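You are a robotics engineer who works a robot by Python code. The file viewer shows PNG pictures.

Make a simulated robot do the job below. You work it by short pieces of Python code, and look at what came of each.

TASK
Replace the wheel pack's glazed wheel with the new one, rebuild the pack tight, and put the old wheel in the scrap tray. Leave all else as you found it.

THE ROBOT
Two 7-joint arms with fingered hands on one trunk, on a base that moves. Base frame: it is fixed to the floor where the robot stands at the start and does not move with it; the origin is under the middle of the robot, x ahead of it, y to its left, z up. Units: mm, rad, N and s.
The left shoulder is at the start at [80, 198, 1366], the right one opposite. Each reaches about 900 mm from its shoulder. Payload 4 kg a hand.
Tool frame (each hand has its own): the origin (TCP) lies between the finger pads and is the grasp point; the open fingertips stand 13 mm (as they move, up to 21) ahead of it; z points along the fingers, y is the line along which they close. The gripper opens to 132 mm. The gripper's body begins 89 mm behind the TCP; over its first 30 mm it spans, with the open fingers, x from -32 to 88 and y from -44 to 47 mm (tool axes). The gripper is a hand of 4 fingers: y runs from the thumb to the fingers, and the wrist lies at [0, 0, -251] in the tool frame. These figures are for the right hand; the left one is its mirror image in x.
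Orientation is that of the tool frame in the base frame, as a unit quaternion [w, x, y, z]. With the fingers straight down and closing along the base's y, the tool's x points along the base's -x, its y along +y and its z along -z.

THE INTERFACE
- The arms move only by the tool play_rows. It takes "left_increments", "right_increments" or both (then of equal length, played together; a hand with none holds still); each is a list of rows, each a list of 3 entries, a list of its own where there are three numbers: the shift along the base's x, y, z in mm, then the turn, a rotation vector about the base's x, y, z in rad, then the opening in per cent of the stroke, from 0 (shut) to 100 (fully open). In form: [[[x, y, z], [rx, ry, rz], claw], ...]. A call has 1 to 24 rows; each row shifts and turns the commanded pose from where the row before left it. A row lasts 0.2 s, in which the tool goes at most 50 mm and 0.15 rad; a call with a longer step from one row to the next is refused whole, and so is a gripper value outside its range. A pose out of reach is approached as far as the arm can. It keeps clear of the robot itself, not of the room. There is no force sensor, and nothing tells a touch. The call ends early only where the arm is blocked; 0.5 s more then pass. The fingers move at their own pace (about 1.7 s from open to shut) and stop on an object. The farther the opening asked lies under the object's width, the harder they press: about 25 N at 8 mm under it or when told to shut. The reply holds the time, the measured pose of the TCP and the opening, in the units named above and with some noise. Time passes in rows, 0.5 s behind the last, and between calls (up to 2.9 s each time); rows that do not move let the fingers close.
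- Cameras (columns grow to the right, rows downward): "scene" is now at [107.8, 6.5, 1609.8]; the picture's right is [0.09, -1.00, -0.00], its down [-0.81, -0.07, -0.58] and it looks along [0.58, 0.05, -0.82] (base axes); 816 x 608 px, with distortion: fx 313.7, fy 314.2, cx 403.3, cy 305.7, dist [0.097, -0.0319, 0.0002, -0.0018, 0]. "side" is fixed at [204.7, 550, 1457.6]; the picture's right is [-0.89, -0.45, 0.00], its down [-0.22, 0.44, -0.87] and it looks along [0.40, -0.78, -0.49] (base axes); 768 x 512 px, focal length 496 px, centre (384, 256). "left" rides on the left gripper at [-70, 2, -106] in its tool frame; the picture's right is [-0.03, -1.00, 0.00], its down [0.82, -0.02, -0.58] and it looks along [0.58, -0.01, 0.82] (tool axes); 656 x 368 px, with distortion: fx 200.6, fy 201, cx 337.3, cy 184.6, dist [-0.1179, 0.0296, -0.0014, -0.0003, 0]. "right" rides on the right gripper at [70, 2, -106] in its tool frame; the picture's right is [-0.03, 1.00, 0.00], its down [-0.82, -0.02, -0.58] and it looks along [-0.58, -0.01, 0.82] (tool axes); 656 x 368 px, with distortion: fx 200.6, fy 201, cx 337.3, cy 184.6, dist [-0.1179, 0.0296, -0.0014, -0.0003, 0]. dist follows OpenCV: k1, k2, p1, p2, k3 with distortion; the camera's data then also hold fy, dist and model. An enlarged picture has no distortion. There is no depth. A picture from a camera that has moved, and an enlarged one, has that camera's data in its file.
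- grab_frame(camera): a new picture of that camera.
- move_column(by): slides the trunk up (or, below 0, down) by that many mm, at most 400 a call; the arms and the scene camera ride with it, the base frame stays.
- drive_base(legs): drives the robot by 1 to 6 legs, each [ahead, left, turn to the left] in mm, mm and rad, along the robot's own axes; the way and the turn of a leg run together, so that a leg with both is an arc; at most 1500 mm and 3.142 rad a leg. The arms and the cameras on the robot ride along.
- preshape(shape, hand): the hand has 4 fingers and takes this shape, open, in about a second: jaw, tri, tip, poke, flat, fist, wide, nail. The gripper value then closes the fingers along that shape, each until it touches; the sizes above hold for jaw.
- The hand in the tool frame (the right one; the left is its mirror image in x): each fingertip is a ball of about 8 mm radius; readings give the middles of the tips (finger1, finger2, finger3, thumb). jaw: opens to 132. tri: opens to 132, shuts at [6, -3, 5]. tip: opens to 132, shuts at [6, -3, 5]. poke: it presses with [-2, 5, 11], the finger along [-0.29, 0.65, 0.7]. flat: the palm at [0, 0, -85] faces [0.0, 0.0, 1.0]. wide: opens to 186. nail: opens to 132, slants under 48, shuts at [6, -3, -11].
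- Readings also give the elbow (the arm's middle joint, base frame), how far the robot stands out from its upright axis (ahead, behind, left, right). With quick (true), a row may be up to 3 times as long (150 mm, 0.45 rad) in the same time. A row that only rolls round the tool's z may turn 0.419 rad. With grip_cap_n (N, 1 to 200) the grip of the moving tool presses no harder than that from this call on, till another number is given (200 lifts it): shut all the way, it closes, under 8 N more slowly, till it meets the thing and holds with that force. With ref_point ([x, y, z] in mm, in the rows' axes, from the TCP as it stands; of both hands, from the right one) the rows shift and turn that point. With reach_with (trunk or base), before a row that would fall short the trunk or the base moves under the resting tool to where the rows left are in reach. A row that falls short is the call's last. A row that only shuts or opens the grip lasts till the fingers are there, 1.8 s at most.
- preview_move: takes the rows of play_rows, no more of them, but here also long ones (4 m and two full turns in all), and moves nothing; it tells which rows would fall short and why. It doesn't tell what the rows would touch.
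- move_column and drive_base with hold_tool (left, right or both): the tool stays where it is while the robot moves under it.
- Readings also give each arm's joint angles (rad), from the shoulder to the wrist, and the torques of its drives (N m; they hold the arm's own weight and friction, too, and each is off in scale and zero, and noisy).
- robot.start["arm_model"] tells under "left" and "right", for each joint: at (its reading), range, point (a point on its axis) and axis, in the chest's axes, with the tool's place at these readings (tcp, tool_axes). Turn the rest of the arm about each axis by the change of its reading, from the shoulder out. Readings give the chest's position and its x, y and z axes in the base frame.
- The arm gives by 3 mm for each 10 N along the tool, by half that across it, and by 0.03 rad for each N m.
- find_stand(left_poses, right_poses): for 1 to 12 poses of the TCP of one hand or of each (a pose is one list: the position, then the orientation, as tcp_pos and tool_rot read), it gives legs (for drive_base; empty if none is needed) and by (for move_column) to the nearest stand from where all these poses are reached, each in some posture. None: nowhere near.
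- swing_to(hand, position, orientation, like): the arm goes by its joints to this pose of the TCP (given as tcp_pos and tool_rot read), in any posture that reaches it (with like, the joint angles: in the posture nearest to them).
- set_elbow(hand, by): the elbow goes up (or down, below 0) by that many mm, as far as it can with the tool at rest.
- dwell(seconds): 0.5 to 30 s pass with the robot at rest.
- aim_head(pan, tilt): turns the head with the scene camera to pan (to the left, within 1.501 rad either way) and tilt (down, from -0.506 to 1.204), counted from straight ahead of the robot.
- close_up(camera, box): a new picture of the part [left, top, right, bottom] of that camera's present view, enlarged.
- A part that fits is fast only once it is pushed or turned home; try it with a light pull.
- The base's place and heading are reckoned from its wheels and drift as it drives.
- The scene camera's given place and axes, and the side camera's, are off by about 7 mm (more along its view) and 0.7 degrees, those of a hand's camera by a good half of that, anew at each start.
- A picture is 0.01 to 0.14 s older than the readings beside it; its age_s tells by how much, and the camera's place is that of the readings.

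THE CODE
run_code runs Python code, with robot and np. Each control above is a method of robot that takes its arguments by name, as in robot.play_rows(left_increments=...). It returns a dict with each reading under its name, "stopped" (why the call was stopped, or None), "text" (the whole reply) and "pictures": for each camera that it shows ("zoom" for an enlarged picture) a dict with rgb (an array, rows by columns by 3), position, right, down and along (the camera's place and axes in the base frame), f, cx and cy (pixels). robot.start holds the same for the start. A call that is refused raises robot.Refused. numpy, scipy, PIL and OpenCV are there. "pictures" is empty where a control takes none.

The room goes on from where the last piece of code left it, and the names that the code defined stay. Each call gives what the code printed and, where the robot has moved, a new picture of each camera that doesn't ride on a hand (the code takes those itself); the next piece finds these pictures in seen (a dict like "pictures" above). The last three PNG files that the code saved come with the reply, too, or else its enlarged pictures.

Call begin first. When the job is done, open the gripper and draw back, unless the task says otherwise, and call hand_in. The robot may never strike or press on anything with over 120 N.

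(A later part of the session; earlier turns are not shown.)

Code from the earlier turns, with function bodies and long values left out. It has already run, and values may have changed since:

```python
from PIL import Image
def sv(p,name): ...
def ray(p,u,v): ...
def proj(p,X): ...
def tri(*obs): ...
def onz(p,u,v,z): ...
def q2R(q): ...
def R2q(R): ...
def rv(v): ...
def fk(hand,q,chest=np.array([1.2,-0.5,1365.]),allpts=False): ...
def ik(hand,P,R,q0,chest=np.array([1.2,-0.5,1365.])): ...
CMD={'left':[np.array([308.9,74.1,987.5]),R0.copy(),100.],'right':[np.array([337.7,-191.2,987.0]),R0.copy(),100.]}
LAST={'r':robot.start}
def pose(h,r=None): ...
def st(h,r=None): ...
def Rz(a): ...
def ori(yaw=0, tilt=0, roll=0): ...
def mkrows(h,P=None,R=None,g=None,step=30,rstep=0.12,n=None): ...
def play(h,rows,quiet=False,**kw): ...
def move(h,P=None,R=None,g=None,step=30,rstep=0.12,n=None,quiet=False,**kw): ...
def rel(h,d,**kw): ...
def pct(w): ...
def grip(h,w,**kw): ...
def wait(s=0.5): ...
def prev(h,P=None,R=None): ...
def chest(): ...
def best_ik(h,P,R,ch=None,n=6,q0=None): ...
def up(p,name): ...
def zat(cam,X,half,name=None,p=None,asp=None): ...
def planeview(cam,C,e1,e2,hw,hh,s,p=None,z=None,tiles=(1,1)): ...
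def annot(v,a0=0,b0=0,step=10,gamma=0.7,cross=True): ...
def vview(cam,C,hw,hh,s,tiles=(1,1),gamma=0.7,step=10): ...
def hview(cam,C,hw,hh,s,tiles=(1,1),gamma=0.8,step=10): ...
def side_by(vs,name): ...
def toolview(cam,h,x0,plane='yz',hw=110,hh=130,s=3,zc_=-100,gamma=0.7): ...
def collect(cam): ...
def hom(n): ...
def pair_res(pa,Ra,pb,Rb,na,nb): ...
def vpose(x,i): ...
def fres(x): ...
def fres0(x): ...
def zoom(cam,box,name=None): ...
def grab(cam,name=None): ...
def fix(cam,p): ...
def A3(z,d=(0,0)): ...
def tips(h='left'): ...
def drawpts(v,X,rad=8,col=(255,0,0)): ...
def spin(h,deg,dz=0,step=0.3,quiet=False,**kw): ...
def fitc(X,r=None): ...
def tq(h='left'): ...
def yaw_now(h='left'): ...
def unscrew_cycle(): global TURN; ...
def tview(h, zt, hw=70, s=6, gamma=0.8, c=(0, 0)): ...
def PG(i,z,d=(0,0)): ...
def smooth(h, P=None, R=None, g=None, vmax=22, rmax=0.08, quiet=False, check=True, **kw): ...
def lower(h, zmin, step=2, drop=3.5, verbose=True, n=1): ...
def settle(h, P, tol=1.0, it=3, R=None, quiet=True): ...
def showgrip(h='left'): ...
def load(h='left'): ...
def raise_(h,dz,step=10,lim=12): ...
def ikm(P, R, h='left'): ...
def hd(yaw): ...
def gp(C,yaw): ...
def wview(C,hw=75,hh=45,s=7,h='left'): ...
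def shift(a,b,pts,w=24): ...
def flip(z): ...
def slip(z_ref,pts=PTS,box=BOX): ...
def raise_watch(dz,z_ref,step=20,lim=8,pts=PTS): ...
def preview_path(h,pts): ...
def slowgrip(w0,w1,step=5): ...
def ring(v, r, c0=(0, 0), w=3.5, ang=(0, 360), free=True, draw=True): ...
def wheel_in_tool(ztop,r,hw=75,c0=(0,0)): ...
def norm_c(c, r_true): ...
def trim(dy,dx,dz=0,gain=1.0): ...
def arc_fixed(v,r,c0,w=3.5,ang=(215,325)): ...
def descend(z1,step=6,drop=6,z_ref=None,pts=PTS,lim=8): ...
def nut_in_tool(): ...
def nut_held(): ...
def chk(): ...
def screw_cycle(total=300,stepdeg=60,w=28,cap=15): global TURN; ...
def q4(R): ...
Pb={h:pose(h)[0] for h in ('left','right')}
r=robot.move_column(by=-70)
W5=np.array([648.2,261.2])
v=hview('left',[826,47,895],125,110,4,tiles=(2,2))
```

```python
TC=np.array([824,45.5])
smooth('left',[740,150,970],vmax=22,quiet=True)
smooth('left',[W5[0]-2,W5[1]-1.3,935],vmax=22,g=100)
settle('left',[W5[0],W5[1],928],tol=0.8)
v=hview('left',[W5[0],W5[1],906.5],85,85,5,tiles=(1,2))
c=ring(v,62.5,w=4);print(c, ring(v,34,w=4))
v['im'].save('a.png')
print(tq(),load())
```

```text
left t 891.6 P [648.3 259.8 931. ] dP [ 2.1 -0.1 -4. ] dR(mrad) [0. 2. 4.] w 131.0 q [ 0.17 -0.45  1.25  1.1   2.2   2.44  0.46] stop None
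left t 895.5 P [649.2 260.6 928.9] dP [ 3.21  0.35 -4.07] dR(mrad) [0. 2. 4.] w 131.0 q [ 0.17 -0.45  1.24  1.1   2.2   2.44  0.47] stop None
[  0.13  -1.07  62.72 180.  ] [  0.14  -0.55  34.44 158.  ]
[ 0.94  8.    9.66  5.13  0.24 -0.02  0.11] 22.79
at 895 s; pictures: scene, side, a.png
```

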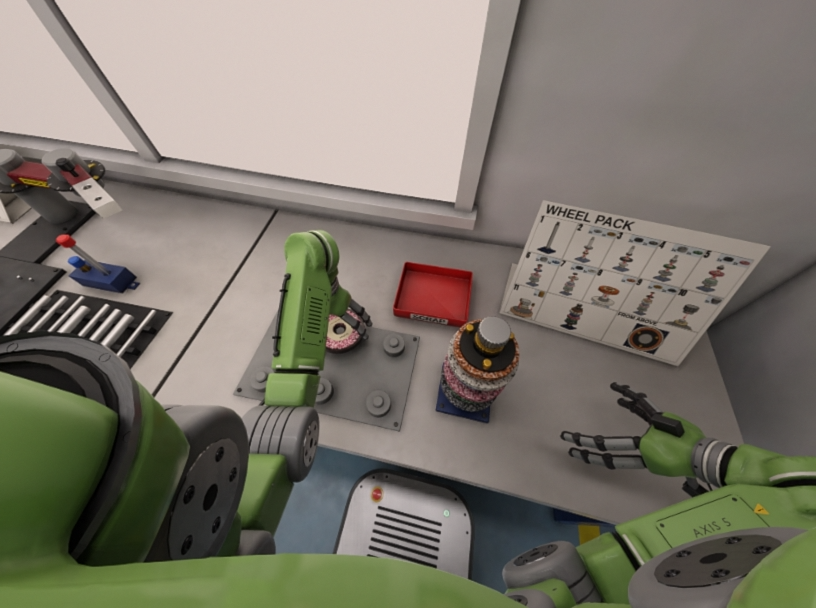

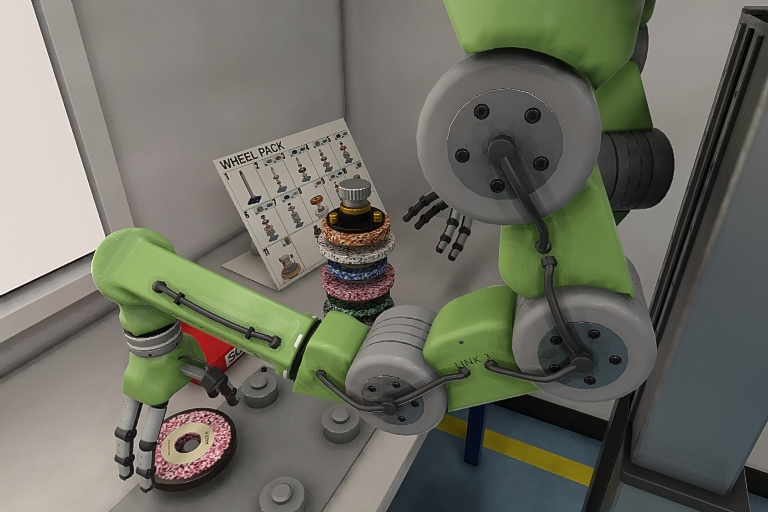

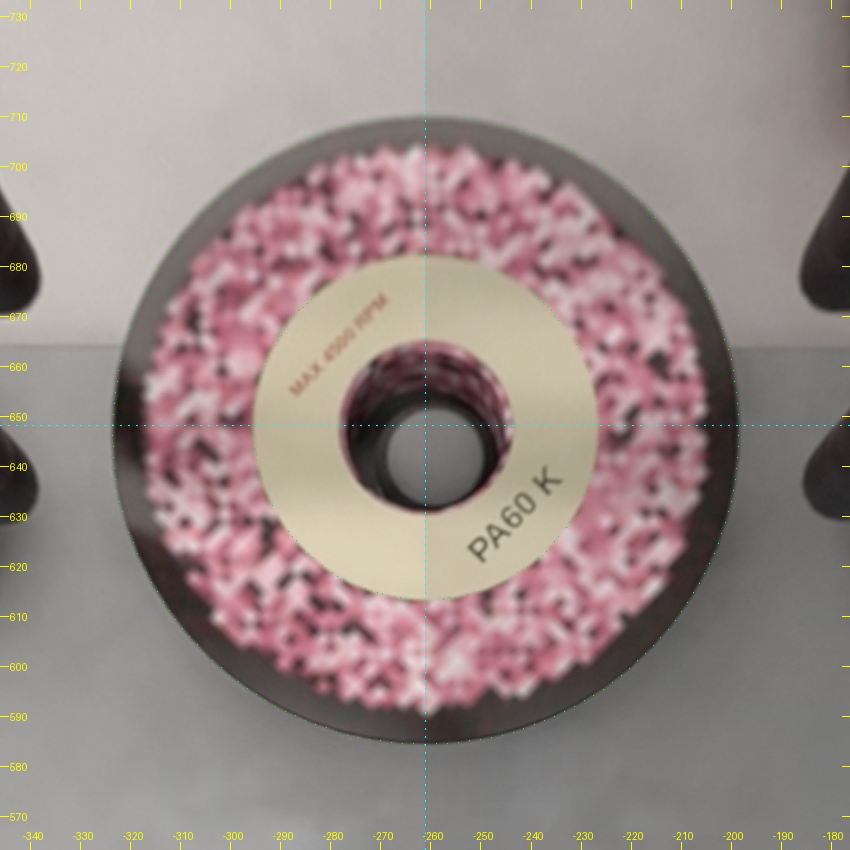

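```python
rel('left',[-1,0.4,-12],n=3);print(tq(),load())
rel('left',[0,0,-13],n=4);print(tq(),load())
settle('left',[647.7,261.1,903.3],tol=0.9,it=2);print(tq(),load())
slowgrip(124,100,6)
print(LAST['r']['left_grip_width'])
v=tview('left',-3,hw=85,s=5);v['im'].save('a.png')
zoom('side',[90,370,270,505],'b.png')
```

```text
left t 896.4 P [647.7 260.7 915.4] dP [ 2.71  0.05 -5.57] dR(mrad) [0. 2. 6.] w 131.0 q [ 0.17 -0.44  1.2   1.12  2.23  2.4   0.5 ] stop None
[ 0.65  7.56  9.54  5.32  0.28 -0.1   0.13] 22.419999999999998
left t 897.5 P [649.  260.2 903.6] dP [ 4.01 -0.45 -4.37] dR(mrad) [0. 4. 4.] w 131.0 q [ 0.17 -0.43  1.15  1.13  2.26  2.36  0.53] stop None
[ 0.93  8.02  9.6   5.3   0.29 -0.07  0.14] 22.919999999999998
left t 899.8 P [646.8 261.9 903.3] dP [ 2.09  1.04 -4.25] dR(mrad) [0. 2. 4.] w 131.0 q [ 0.17 -0.43  1.15  1.13  2.27  2.35  0.53] stop None
[ 0.9   7.95  9.41  5.05  0.24 -0.03  0.1 ] 22.41
[[-17.4, 64.7, 8.2], [17.6, 64.2, 7.1], [17.2, -63.8, 7.8], [-20.2, -64.1, 7.3]] fit [644.93 260.7   66.71] tq [ 1.31  7.93  9.33  5.06 -0.01 -0.18  0.14]
left t 903.8 P [646.4 260.8 902.7] dP [ 1.69 -0.06 -4.85] dR(mrad) [0. 2. 4.] w 121.3 q [ 0.17 -0.43  1.15  1.13  2.27  2.35  0.53] stop None
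121.3
at 904 s; pictures: scene, side, a.png, b.png
```

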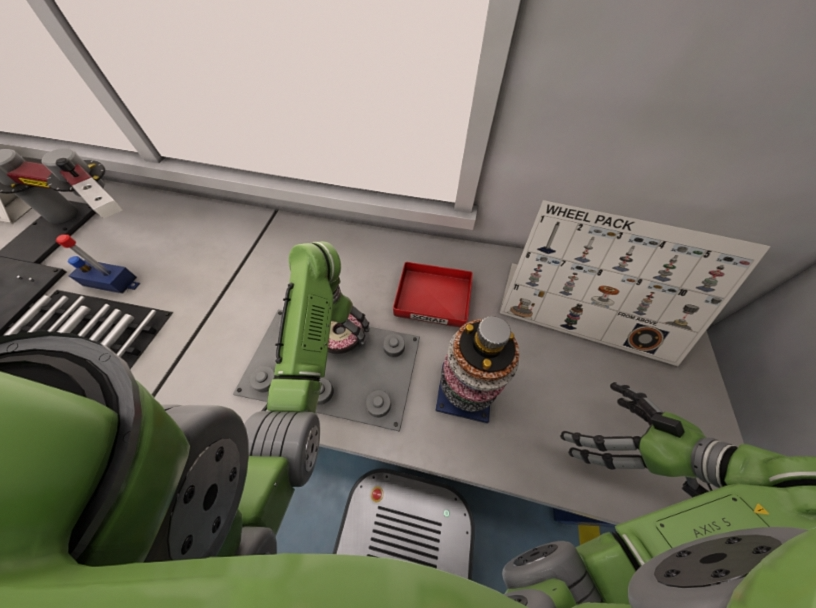

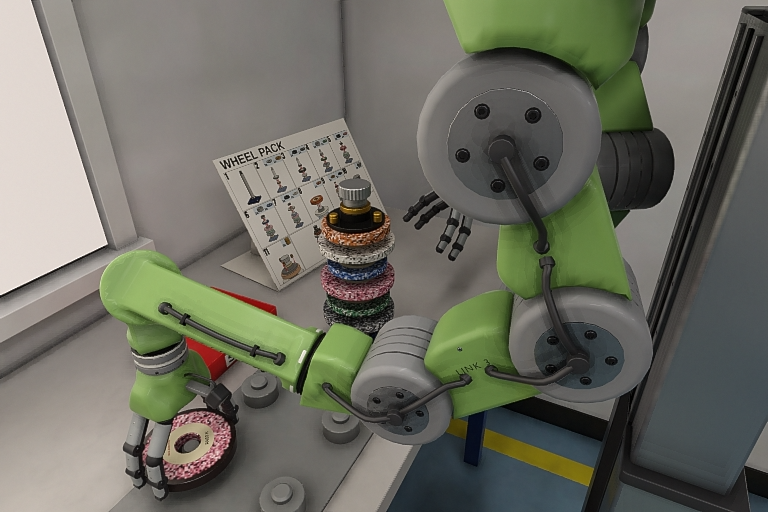

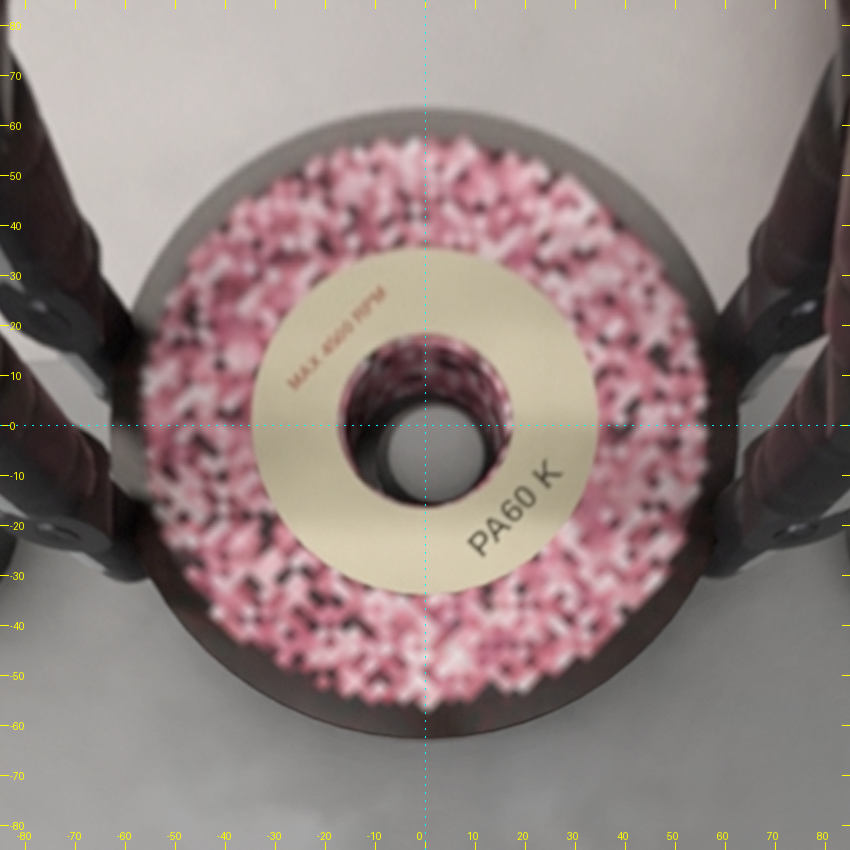

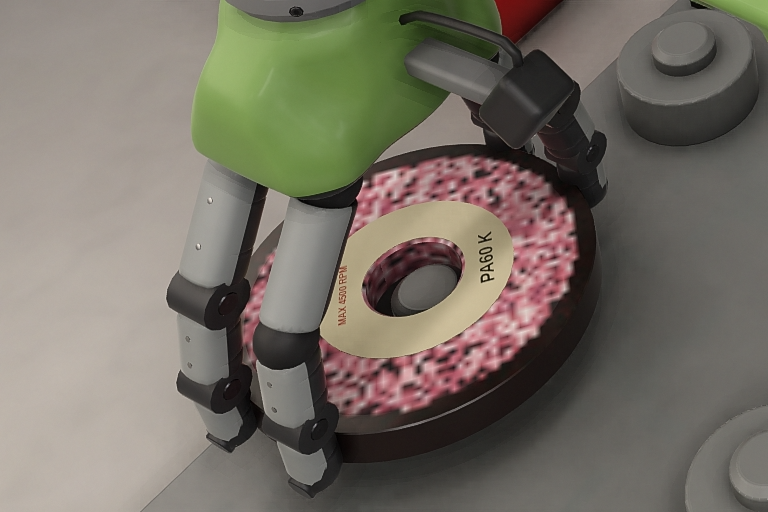

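```python
grip('left',132,quiet=True);rel('left',[0.6,0,2.8],n=2,quiet=True);wait();st('left')
slowgrip(124,100,6)
zoom('side',[90,370,270,505],'a.png')
Pg=pose('left')[0].copy();print('grasp',Pg)
ok=raise_('left',25,step=10,lim=12)
print(ok);showgrip()
v=tview('left',-0.5,hw=85,s=5);print(ring(v,62.5,w=4));v['im'].save('b.png')
zoom('side',[90,360,270,495],'c.png')
```

```text
left t 906.1 P [648.8 258.7 904.9] dP [ 3.49 -2.16 -5.45] dR(mrad) [0. 2. 4.] w 130.8 q [ 0.17 -0.43  1.16  1.13  2.26  2.36  0.52] stop None
[[-18.4, 65.2, 7.0], [17.5, 64.8, 7.4], [18.1, -63.6, 8.0], [-18.9, -65.1, 6.3]] fit [646.96 258.85  67.22] tq [1.11 7.87 9.64 5.12 0.13 0.   0.12]
left t 909.6 P [649.1 259.1 904.9] dP [ 3.79 -1.76 -5.45] dR(mrad) [0. 2. 4.] w 120.5 q [ 0.17 -0.43  1.16  1.13  2.26  2.36  0.52] stop None
grasp [649.1 259.1 904.9]
  P [647.4 261.  908.7] d [ 2.09  0.14 -6.65] dR [-2.  2.  6.] load 27.1 w 120.5 tq [ 1.33  9.66 11.21  6.24  0.1  -0.08  0.06]
  P [647.9 261.3 920.3] d [ 2.59  0.44 -5.05] dR [-2.  2.  6.] load 26.6 w 120.3 tq [ 0.91  9.54 11.13  5.95  0.16  0.04  0.05]
  P [649.3 261.2 930.2] d [ 3.99  0.34 -5.15] dR [-2.  2.  6.] load 26.3 w 120.3 tq [ 0.96  8.96 11.33  6.02  0.13  0.06  0.06]
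True
[[-18.4, 65.2, 7.0], [17.5, 64.8, 7.4], [18.1, -63.6, 8.0], [-18.9, -65.1, 6.3]] fit [647.16 260.93  67.22] tq [ 0.96  8.96 11.33  6.02  0.13  0.06  0.06]
[ -0.36  -1.72  62.77 144.  ]
at 912 s; pictures: scene, side, a.png, b.png, c.png
```

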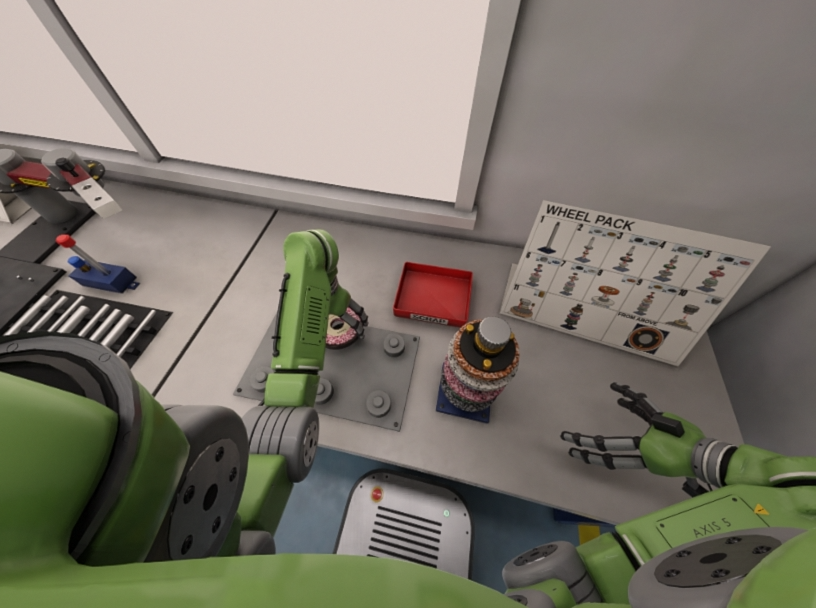

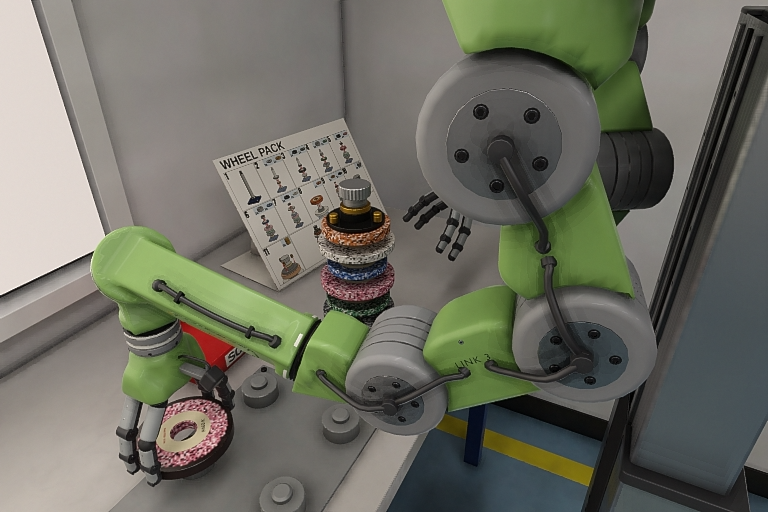

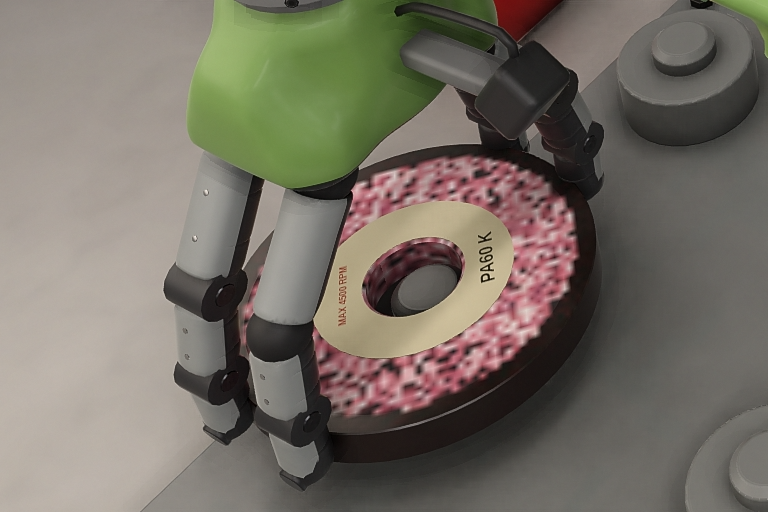

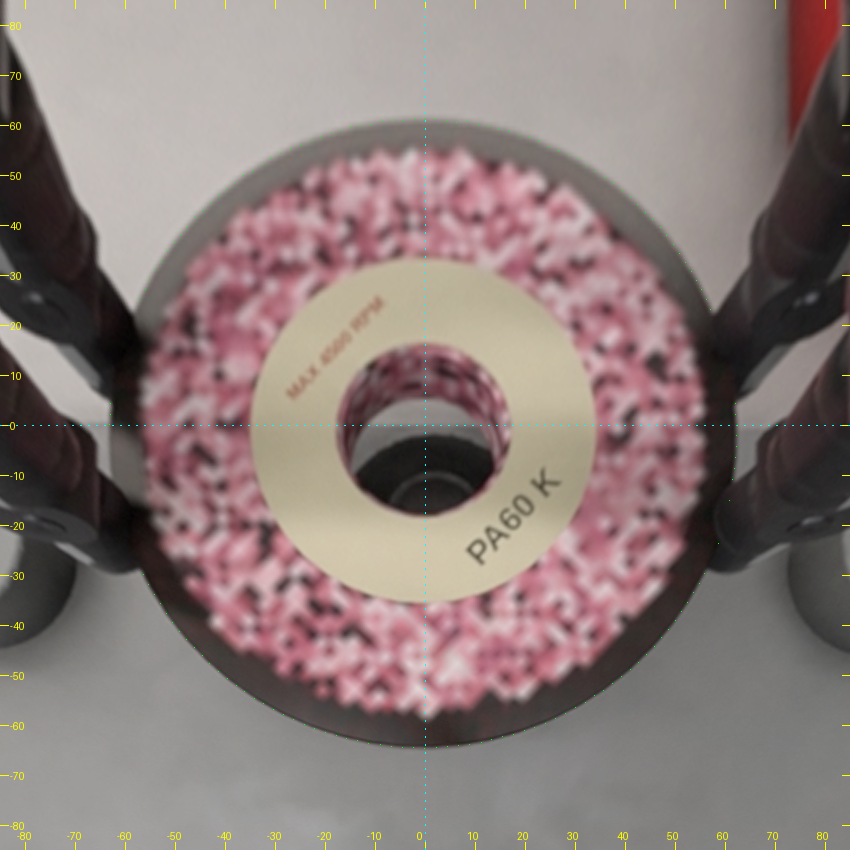

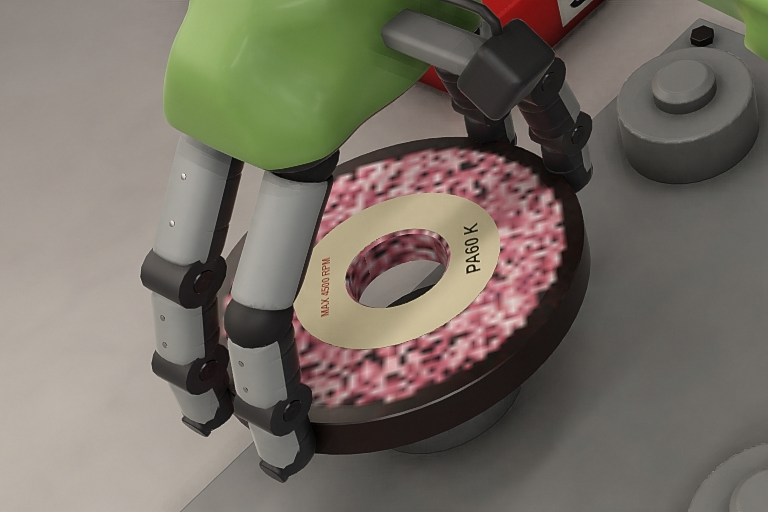

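```python
smooth('left',[646,260.5,952],vmax=10,quiet=True)
smooth('left',[745,160,952],vmax=14);print(LAST['r']['left_elbow'],LAST['r']['left_grip_width'])
smooth('left',[TC[0]-2,TC[1]-1,945],vmax=14);print(LAST['r']['left_elbow'],LAST['r']['left_grip_width'])
smooth('left',[TC[0]-2,TC[1]-1,927],vmax=8)
wait();st('left');print(tq(),load())
v=hview('left',[824,45.5,899.5],125,110,4,tiles=(1,1));v['im'].save('a.png')
zoom('scene',[370,230,520,345],'b.png')
```

```text
left t 916.8 P [748.9 161.8 947.6] dP [ 3.9  1.8 -4.4] dR(mrad) [0. 2. 6.] w 120.3 q [-0.08  0.02  1.01  0.85  2.22  2.42  0.73] stop None
[447.2, 183.5, 1140.3] 120.3
left t 920.8 P [825.   44.7 940.1] dP [ 3.   0.2 -4.9] dR(mrad) [0. 4. 4.] w 120.3 q [-0.27  0.56  0.55  0.63  2.39  2.16  1.1 ] stop None
[527.5, 129.0, 1178.8] 120.3
left t 921.9 P [825.2  46.1 923.3] dP [ 3.2  1.6 -3.7] dR(mrad) [0. 2. 4.] w 120.3 q [-0.27  0.57  0.5   0.63  2.42  2.1   1.13] stop None
left t 922.4 P [825.1  46.  923.5] dP [ 3.1  1.5 -3.5] dR(mrad) [0. 2. 4.] w 120.3 q [-0.27  0.57  0.5   0.63  2.42  2.1   1.13] stop None
[ 1.08 20.53 12.1   6.17  0.24 -0.01  0.09] 38.800000000000004
at 922 s; pictures: scene, side, a.png, b.png
```

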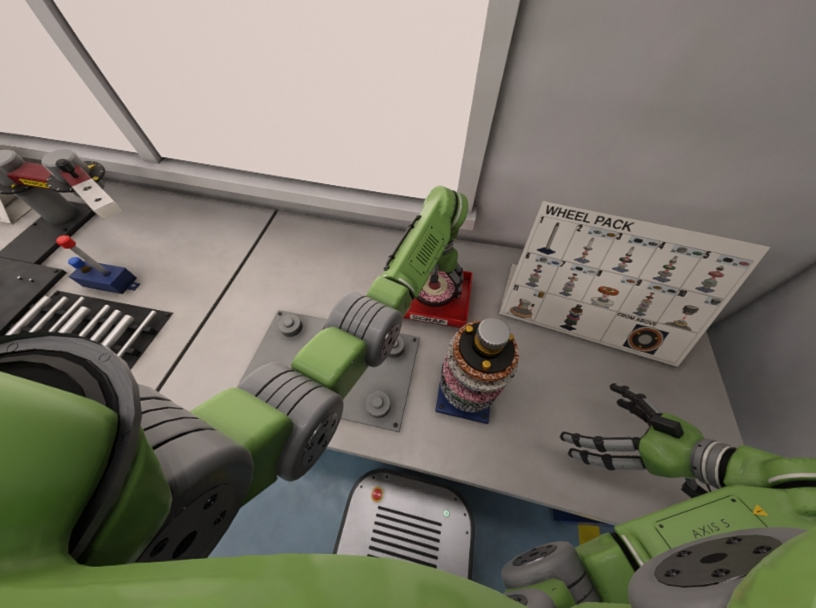

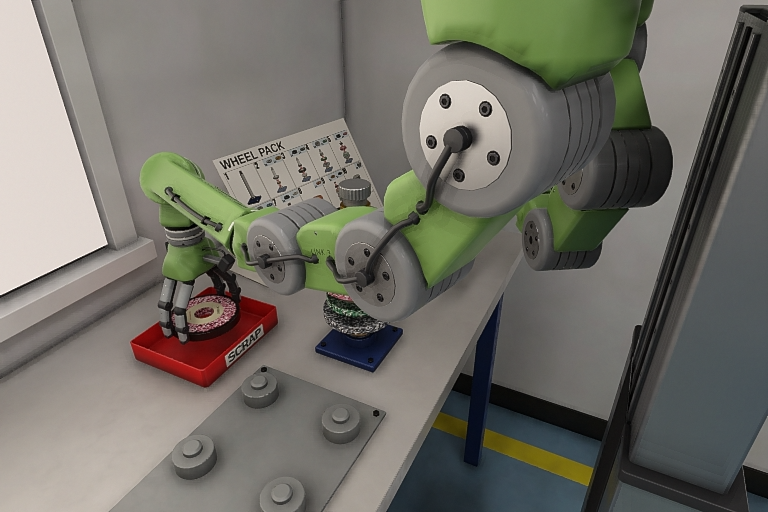

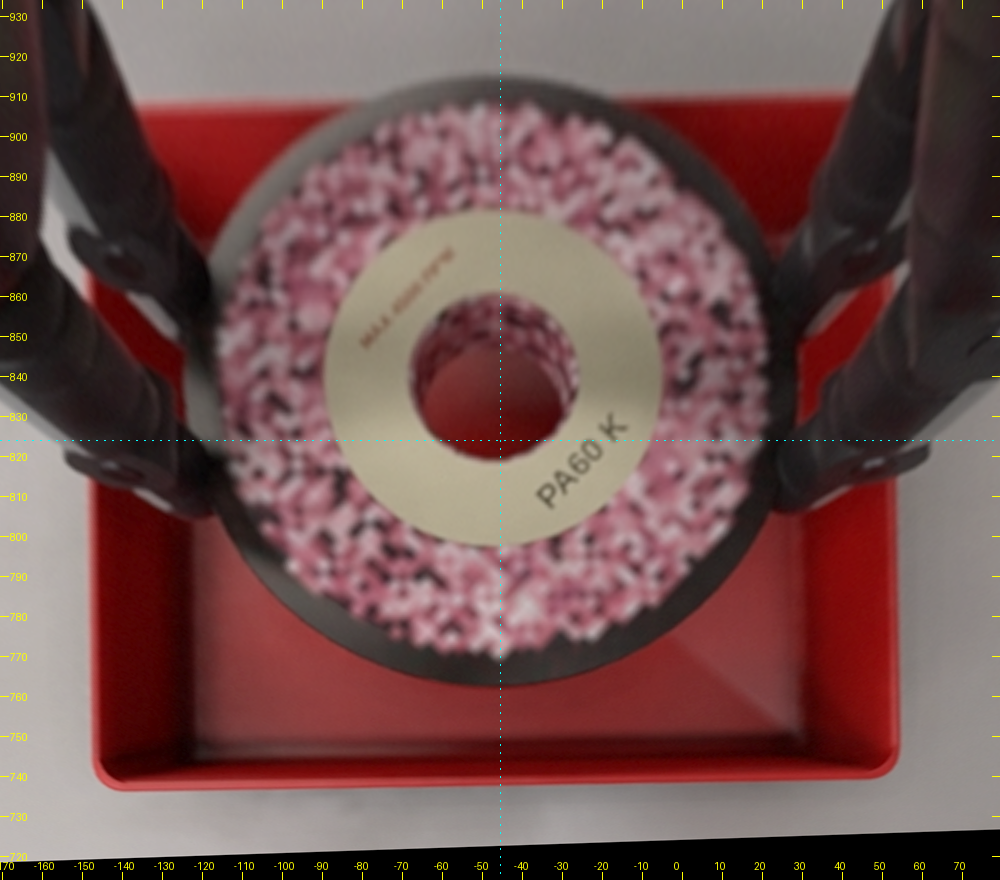

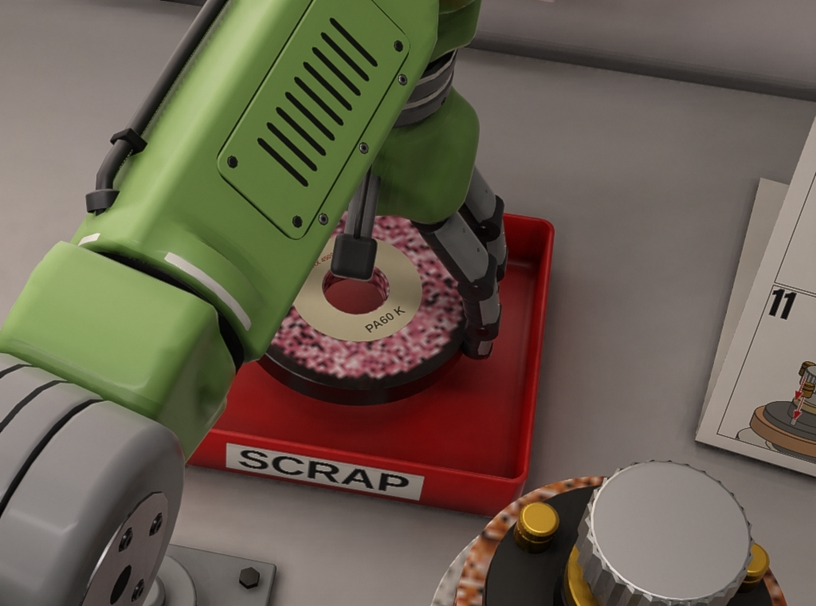

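```python
print(prev('left',[822,44.5,878],CMD['left'][1]).split('\n')[0])
for z in (914,902,893):
    smooth('left',[822,44.5,z],vmax=6);print('   ',tq(),'%.1f'%load(),LAST['r']['left_elbow'])
print(lower('left',877,step=1.5,drop=3.0))
zoom('side',[120,230,300,395],'a.png')
```

```text
every row is in reach
left t 923.7 P [824.2  44.8 910. ] dP [ 2.2  0.3 -4. ] dR(mrad) [0. 4. 4.] w 120.3 q [-0.27  0.58  0.46  0.64  2.45  2.06  1.16] stop None
    [ 1.23 19.89 11.99  6.46  0.31 -0.09  0.11] 38.3 [527.4, 128.6, 1167.8]
left t 924.6 P [824.9  45.1 897.7] dP [ 2.9  0.6 -4.3] dR(mrad) [0. 4. 4.] w 120.3 q [-0.27  0.59  0.42  0.63  2.47  2.01  1.18] stop None
    [ 1.2  20.26 12.36  6.53  0.23  0.01  0.09] 39.2 [530.1, 129.3, 1164.0]
left t 925.5 P [825.1  45.  889.1] dP [ 3.1  0.5 -3.9] dR(mrad) [0. 4. 6.] w 120.4 q [-0.27  0.6   0.39  0.62  2.49  1.98  1.2 ] stop None
    [ 0.75 20.54 12.45  6.56  0.28 -0.05  0.11] 39.5 [525.8, 128.7, 1163.2]
  cmd z 891.5 P [824.   44.7 886.8] dz -4.7 dR [0. 4. 6.] load 39.0 tq [ 1.08 20.61 12.01  6.34  0.28 -0.07  0.12]
  cmd z 890.0 P [824.7  46.  885.1] dz -4.9 dR [0. 4. 6.] load 39.2 tq [ 1.02 20.96 12.    6.24  0.26 -0.08  0.13]
  cmd z 888.5 P [825.1  45.7 883.7] dz -4.8 dR [0. 4. 6.] load 39.0 tq [ 1.07 20.74 11.98  6.27  0.26 -0.04  0.1 ]
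  cmd z 887.0 P [824.5  44.9 882.3] dz -4.7 dR [0. 2. 4.] load 39.3 tq [ 1.08 20.94 12.05  6.32  0.27 -0.06  0.12]
  cmd z 885.5 P [825.5  44.2 879.8] dz -5.7 dR [0. 2. 4.] load 38.9 tq [ 0.66 21.06 11.83  6.02  0.26 -0.08  0.14]
  cmd z 884.0 P [825.7  44.2 879.3] dz -4.7 dR [0. 2. 4.] load 36.6 tq [ 1.08 20.14 10.99  5.51  0.2   0.    0.11]
  cmd z 882.5 P [825.4  44.7 879.6] dz -2.9 dR [-2.  0.  4.] load 32.6 tq [ 0.27 17.66  9.99  4.94  0.32  0.09  0.17]
True
at 929 s; pictures: scene, side, a.png
```

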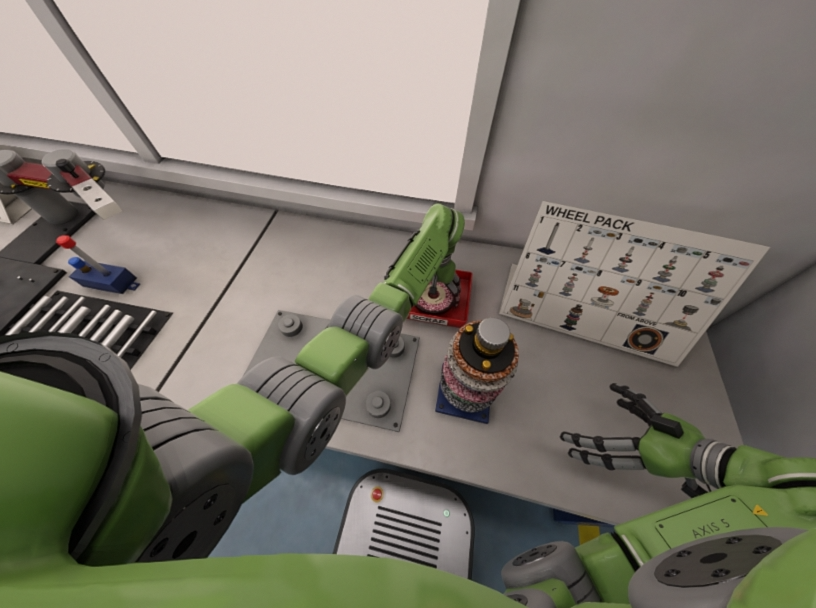

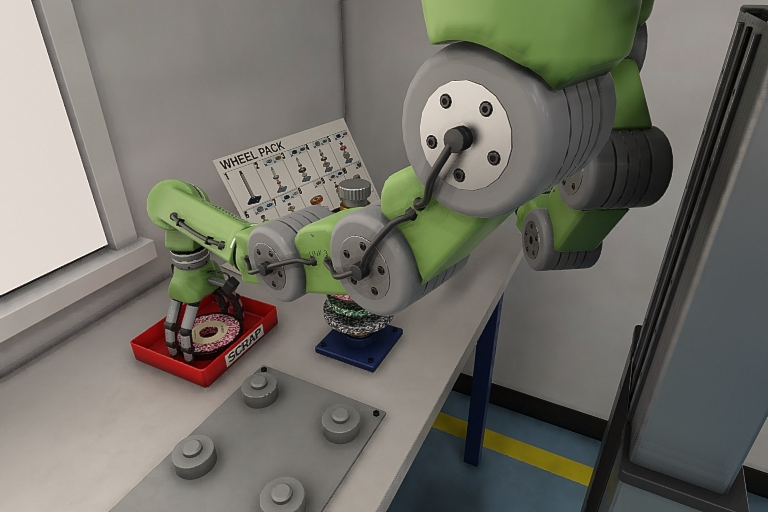

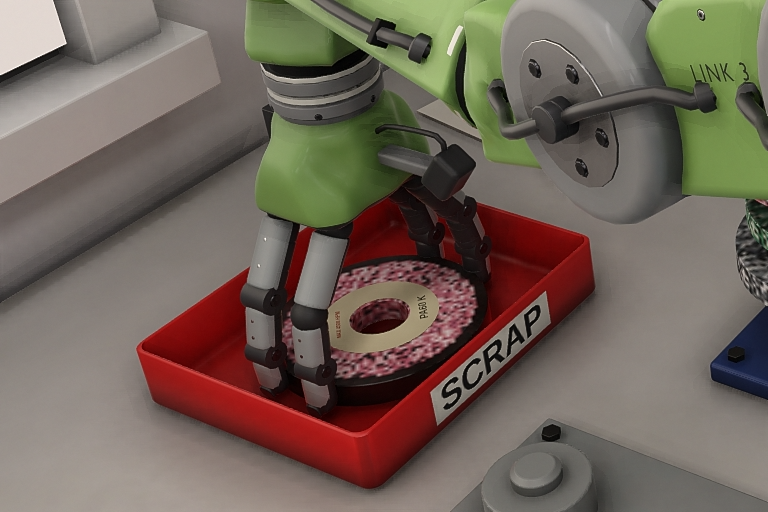

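```python
rel('left',[0,0,0.8],n=1,quiet=True)
grip('left',118,quiet=True);grip('left',132,quiet=True);wait();st('left');print(tq(),load())
print(raise_('left',30,step=12,lim=8))
smooth('left',[822,46,965],vmax=15)
v=hview('left',[824,45.5,881],125,110,4,tiles=(1,1));v['im'].save('a.png')
smooth('left',[745,160,985],vmax=22,quiet=True)
smooth('left',[680,290,1005],vmax=22)
```

```text
left t 931.7 P [825.2  44.6 877.7] dP [ 3.2  0.1 -5.6] dR(mrad) [0. 0. 4.] w 131.1 q [-0.27  0.62  0.36  0.61  2.51  1.94  1.22] stop None
[ 0.97 16.88  9.07  4.43  0.15 -0.01  0.11] 30.38
  P [825.8  44.8 883.6] d [ 3.8  0.3 -4.7] dR [0. 2. 4.] load 33.9 w 130.8 tq [ 1.56 18.5  10.29  5.15  0.21 -0.15  0.13]
  P [825.7  45.6 896.5] d [ 3.7  1.1 -3.8] dR [0. 2. 4.] load 33.9 w 131.9 tq [ 0.9  18.87 10.15  4.87  0.24  0.    0.12]
  P [824.7  45.3 908. ] d [ 2.7  0.8 -4.3] dR [0. 2. 4.] load 34.4 w 131.9 tq [ 1.34 18.68 10.73  4.99  0.14  0.04  0.06]
  P [825.2  43.9 907.9] d [ 3.2 -0.6 -5.4] dR [0. 2. 6.] load 33.9 w 131.9 tq [ 0.85 18.62 10.32  4.91  0.25 -0.04  0.11]
True
left t 937.4 P [824.7  46.6 960.5] dP [ 2.7  0.6 -4.5] dR(mrad) [0. 2. 6.] w 131.9 q [-0.27  0.56  0.59  0.64  2.34  2.24  1.04] stop None
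left t 943.3 P [683.8 291.1 999.5] dP [ 3.8  1.1 -5.5] dR(mrad) [0. 2. 6.] w 131.9 q [ 0.23 -0.29  1.4   0.88  2.06  2.62  0.27] stop None
at 943 s; pictures: scene, side, a.png
```

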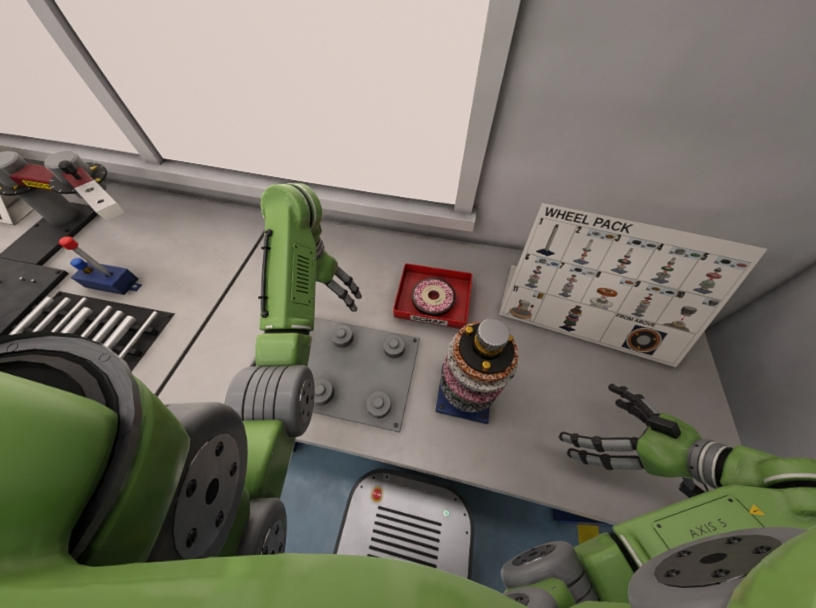

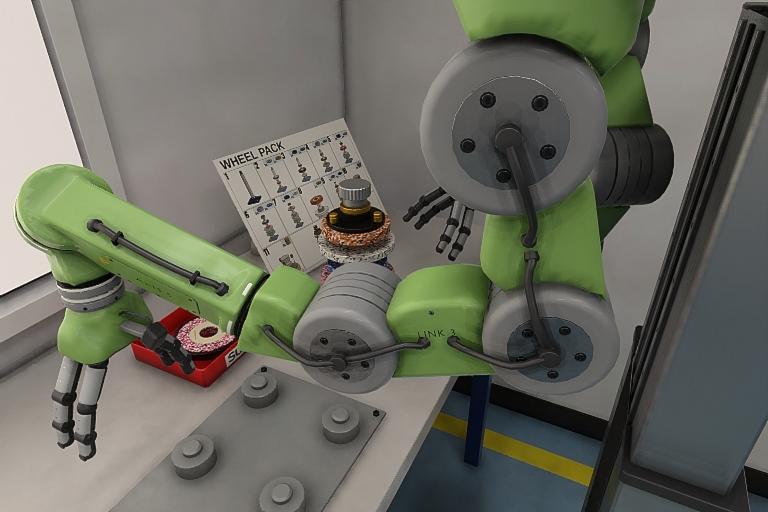

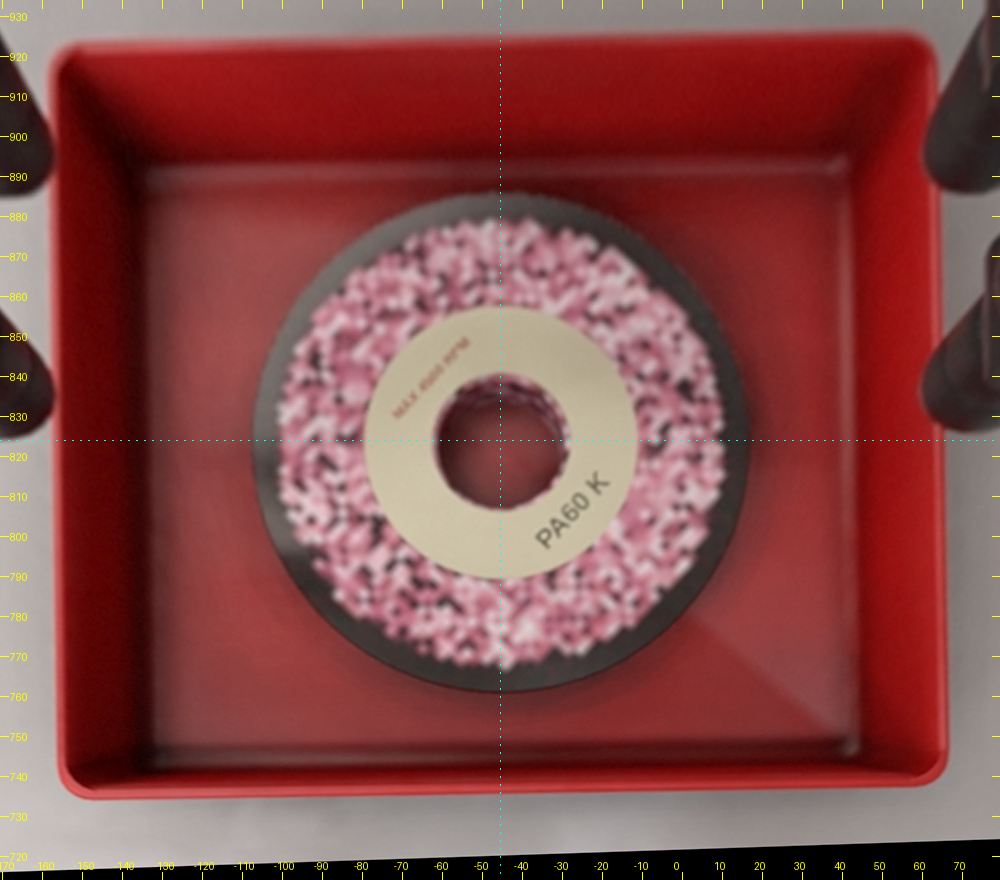

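```python
r=robot.move_column(by=55);LAST['r']=r;print(r['stopped'],r['left_tcp_pos'],r['right_tcp_pos'])
r=robot.drive_base(legs=[[-330,0,0]]);LAST['r']=r;print(r['stopped'],r['robot x, y, heading'])
wait(1.5)
p=grab('side');p0=robot.start['pictures']['side']
side_by([Image.fromarray(np.asarray(p0['rgb'])),Image.fromarray(np.asarray(p['rgb']))],'a.png')
zoom('side',[255,165,465,385],'b.png')
p=grab('scene');p0=robot.start['pictures']['scene']
side_by([Image.fromarray(np.asarray(p0['rgb'])),Image.fromarray(np.asarray(p['rgb']))],'c.png')
```

```text
None [684.8, 292.1, 1055.0] [531.0, -300.6, 1044.0]
None [-125.5, -3.2, -0.006]
at 948 s; pictures: scene, side, a.png, b.png, c.png
```

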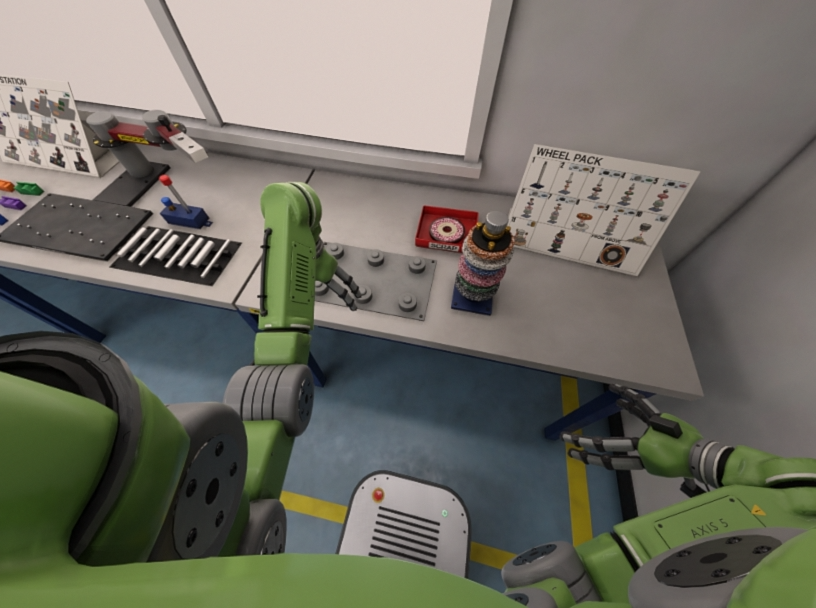

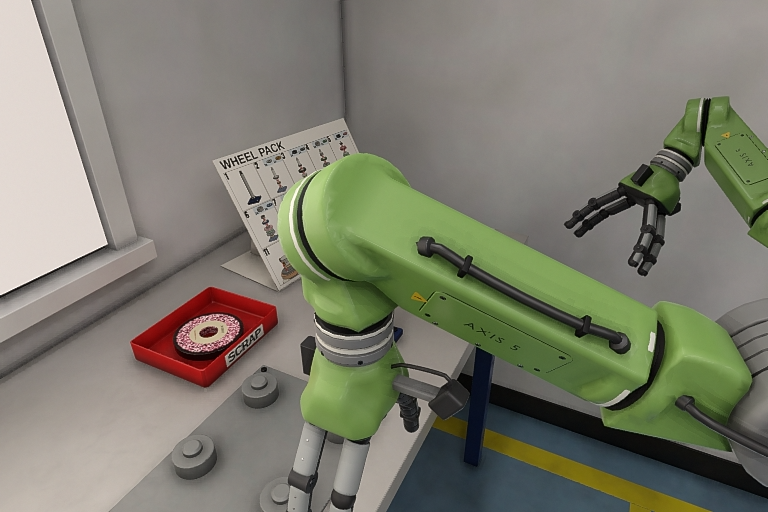

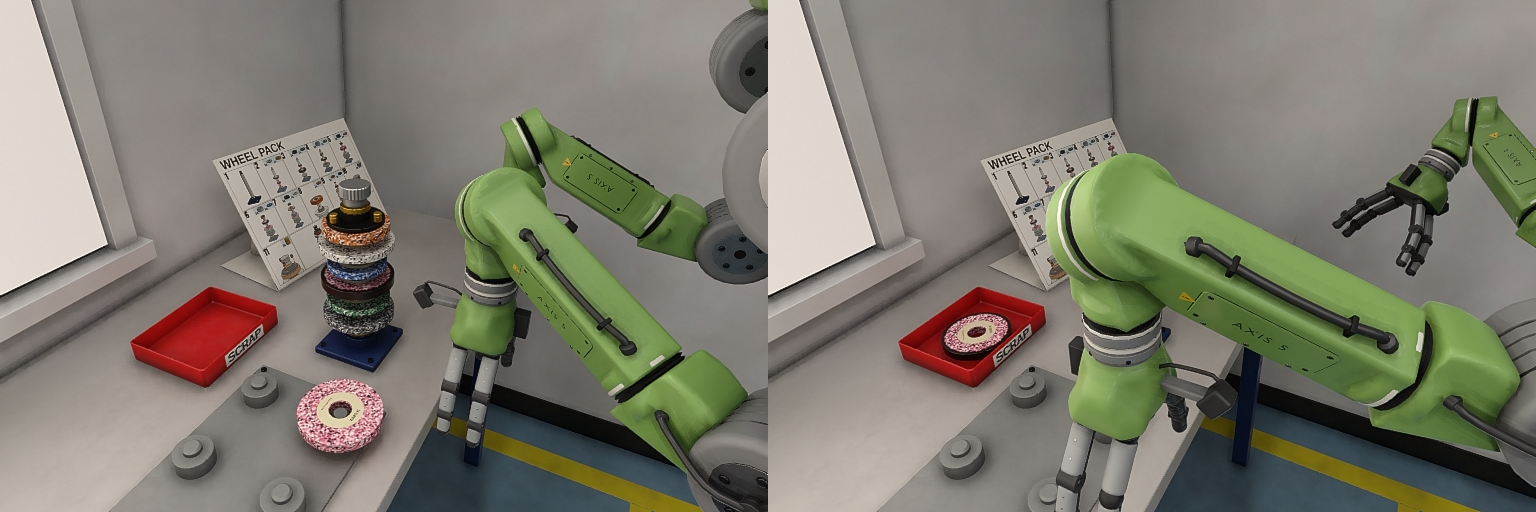

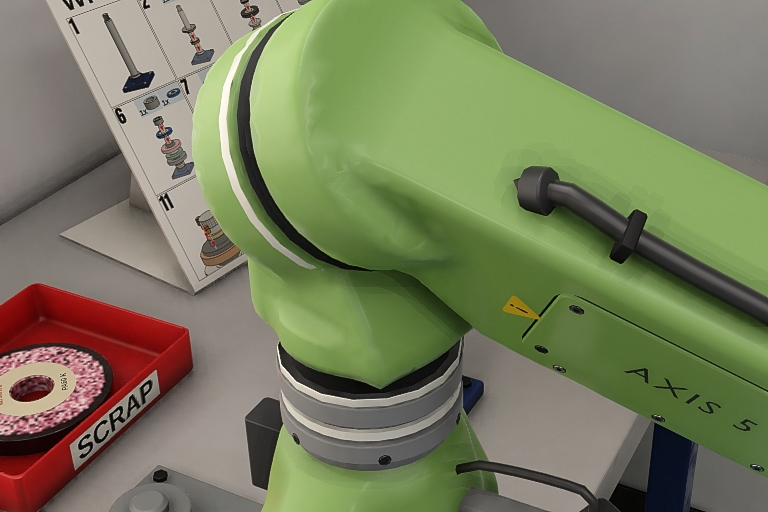

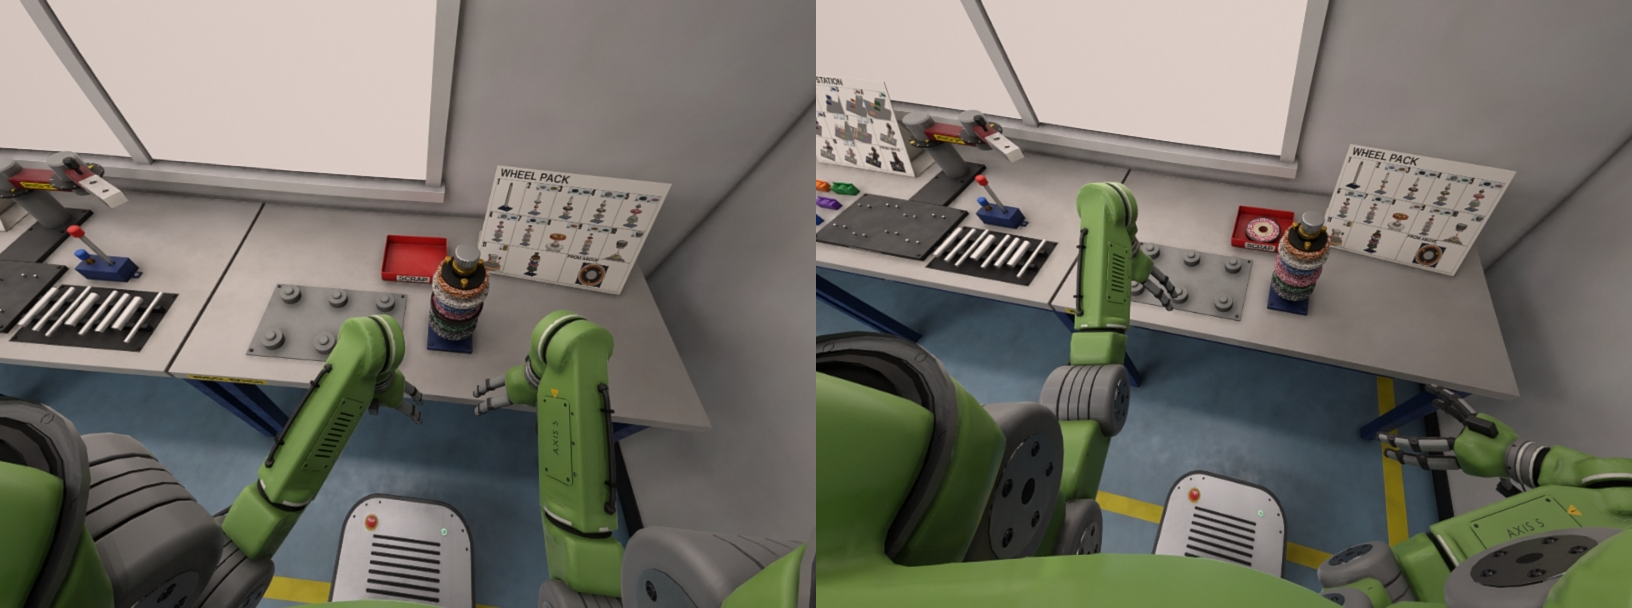

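```python
P,R=pose('left');CMD['left'][0]=P+np.array([-3,-1,5]);CMD['left'][1]=R
smooth('left',[270,150,1020],vmax=25)
wait(1.0)
p=grab('side');p0=robot.start['pictures']['side']
box=(270,165,450,385)
a=Image.fromarray(np.asarray(p0['rgb'])).crop(box).resize((720,880),Image.LANCZOS);b=Image.fromarray(np.asarray(p['rgb'])).crop(box).resize((720,880),Image.LANCZOS)
side_by([a,b],'a.png')
zoom('side',[200,165,515,375],'b.png')
```

```text
left t 950.6 P [ 274.7  149.8 1014.7] dP [ 4.7 -0.2 -5.3] dR(mrad) [0. 0. 0.] w 131.9 q [-0.14 -0.67  1.33  1.32  2.06  2.62  0.63] stop None
at 952 s; pictures: scene, side, a.png, b.png
```

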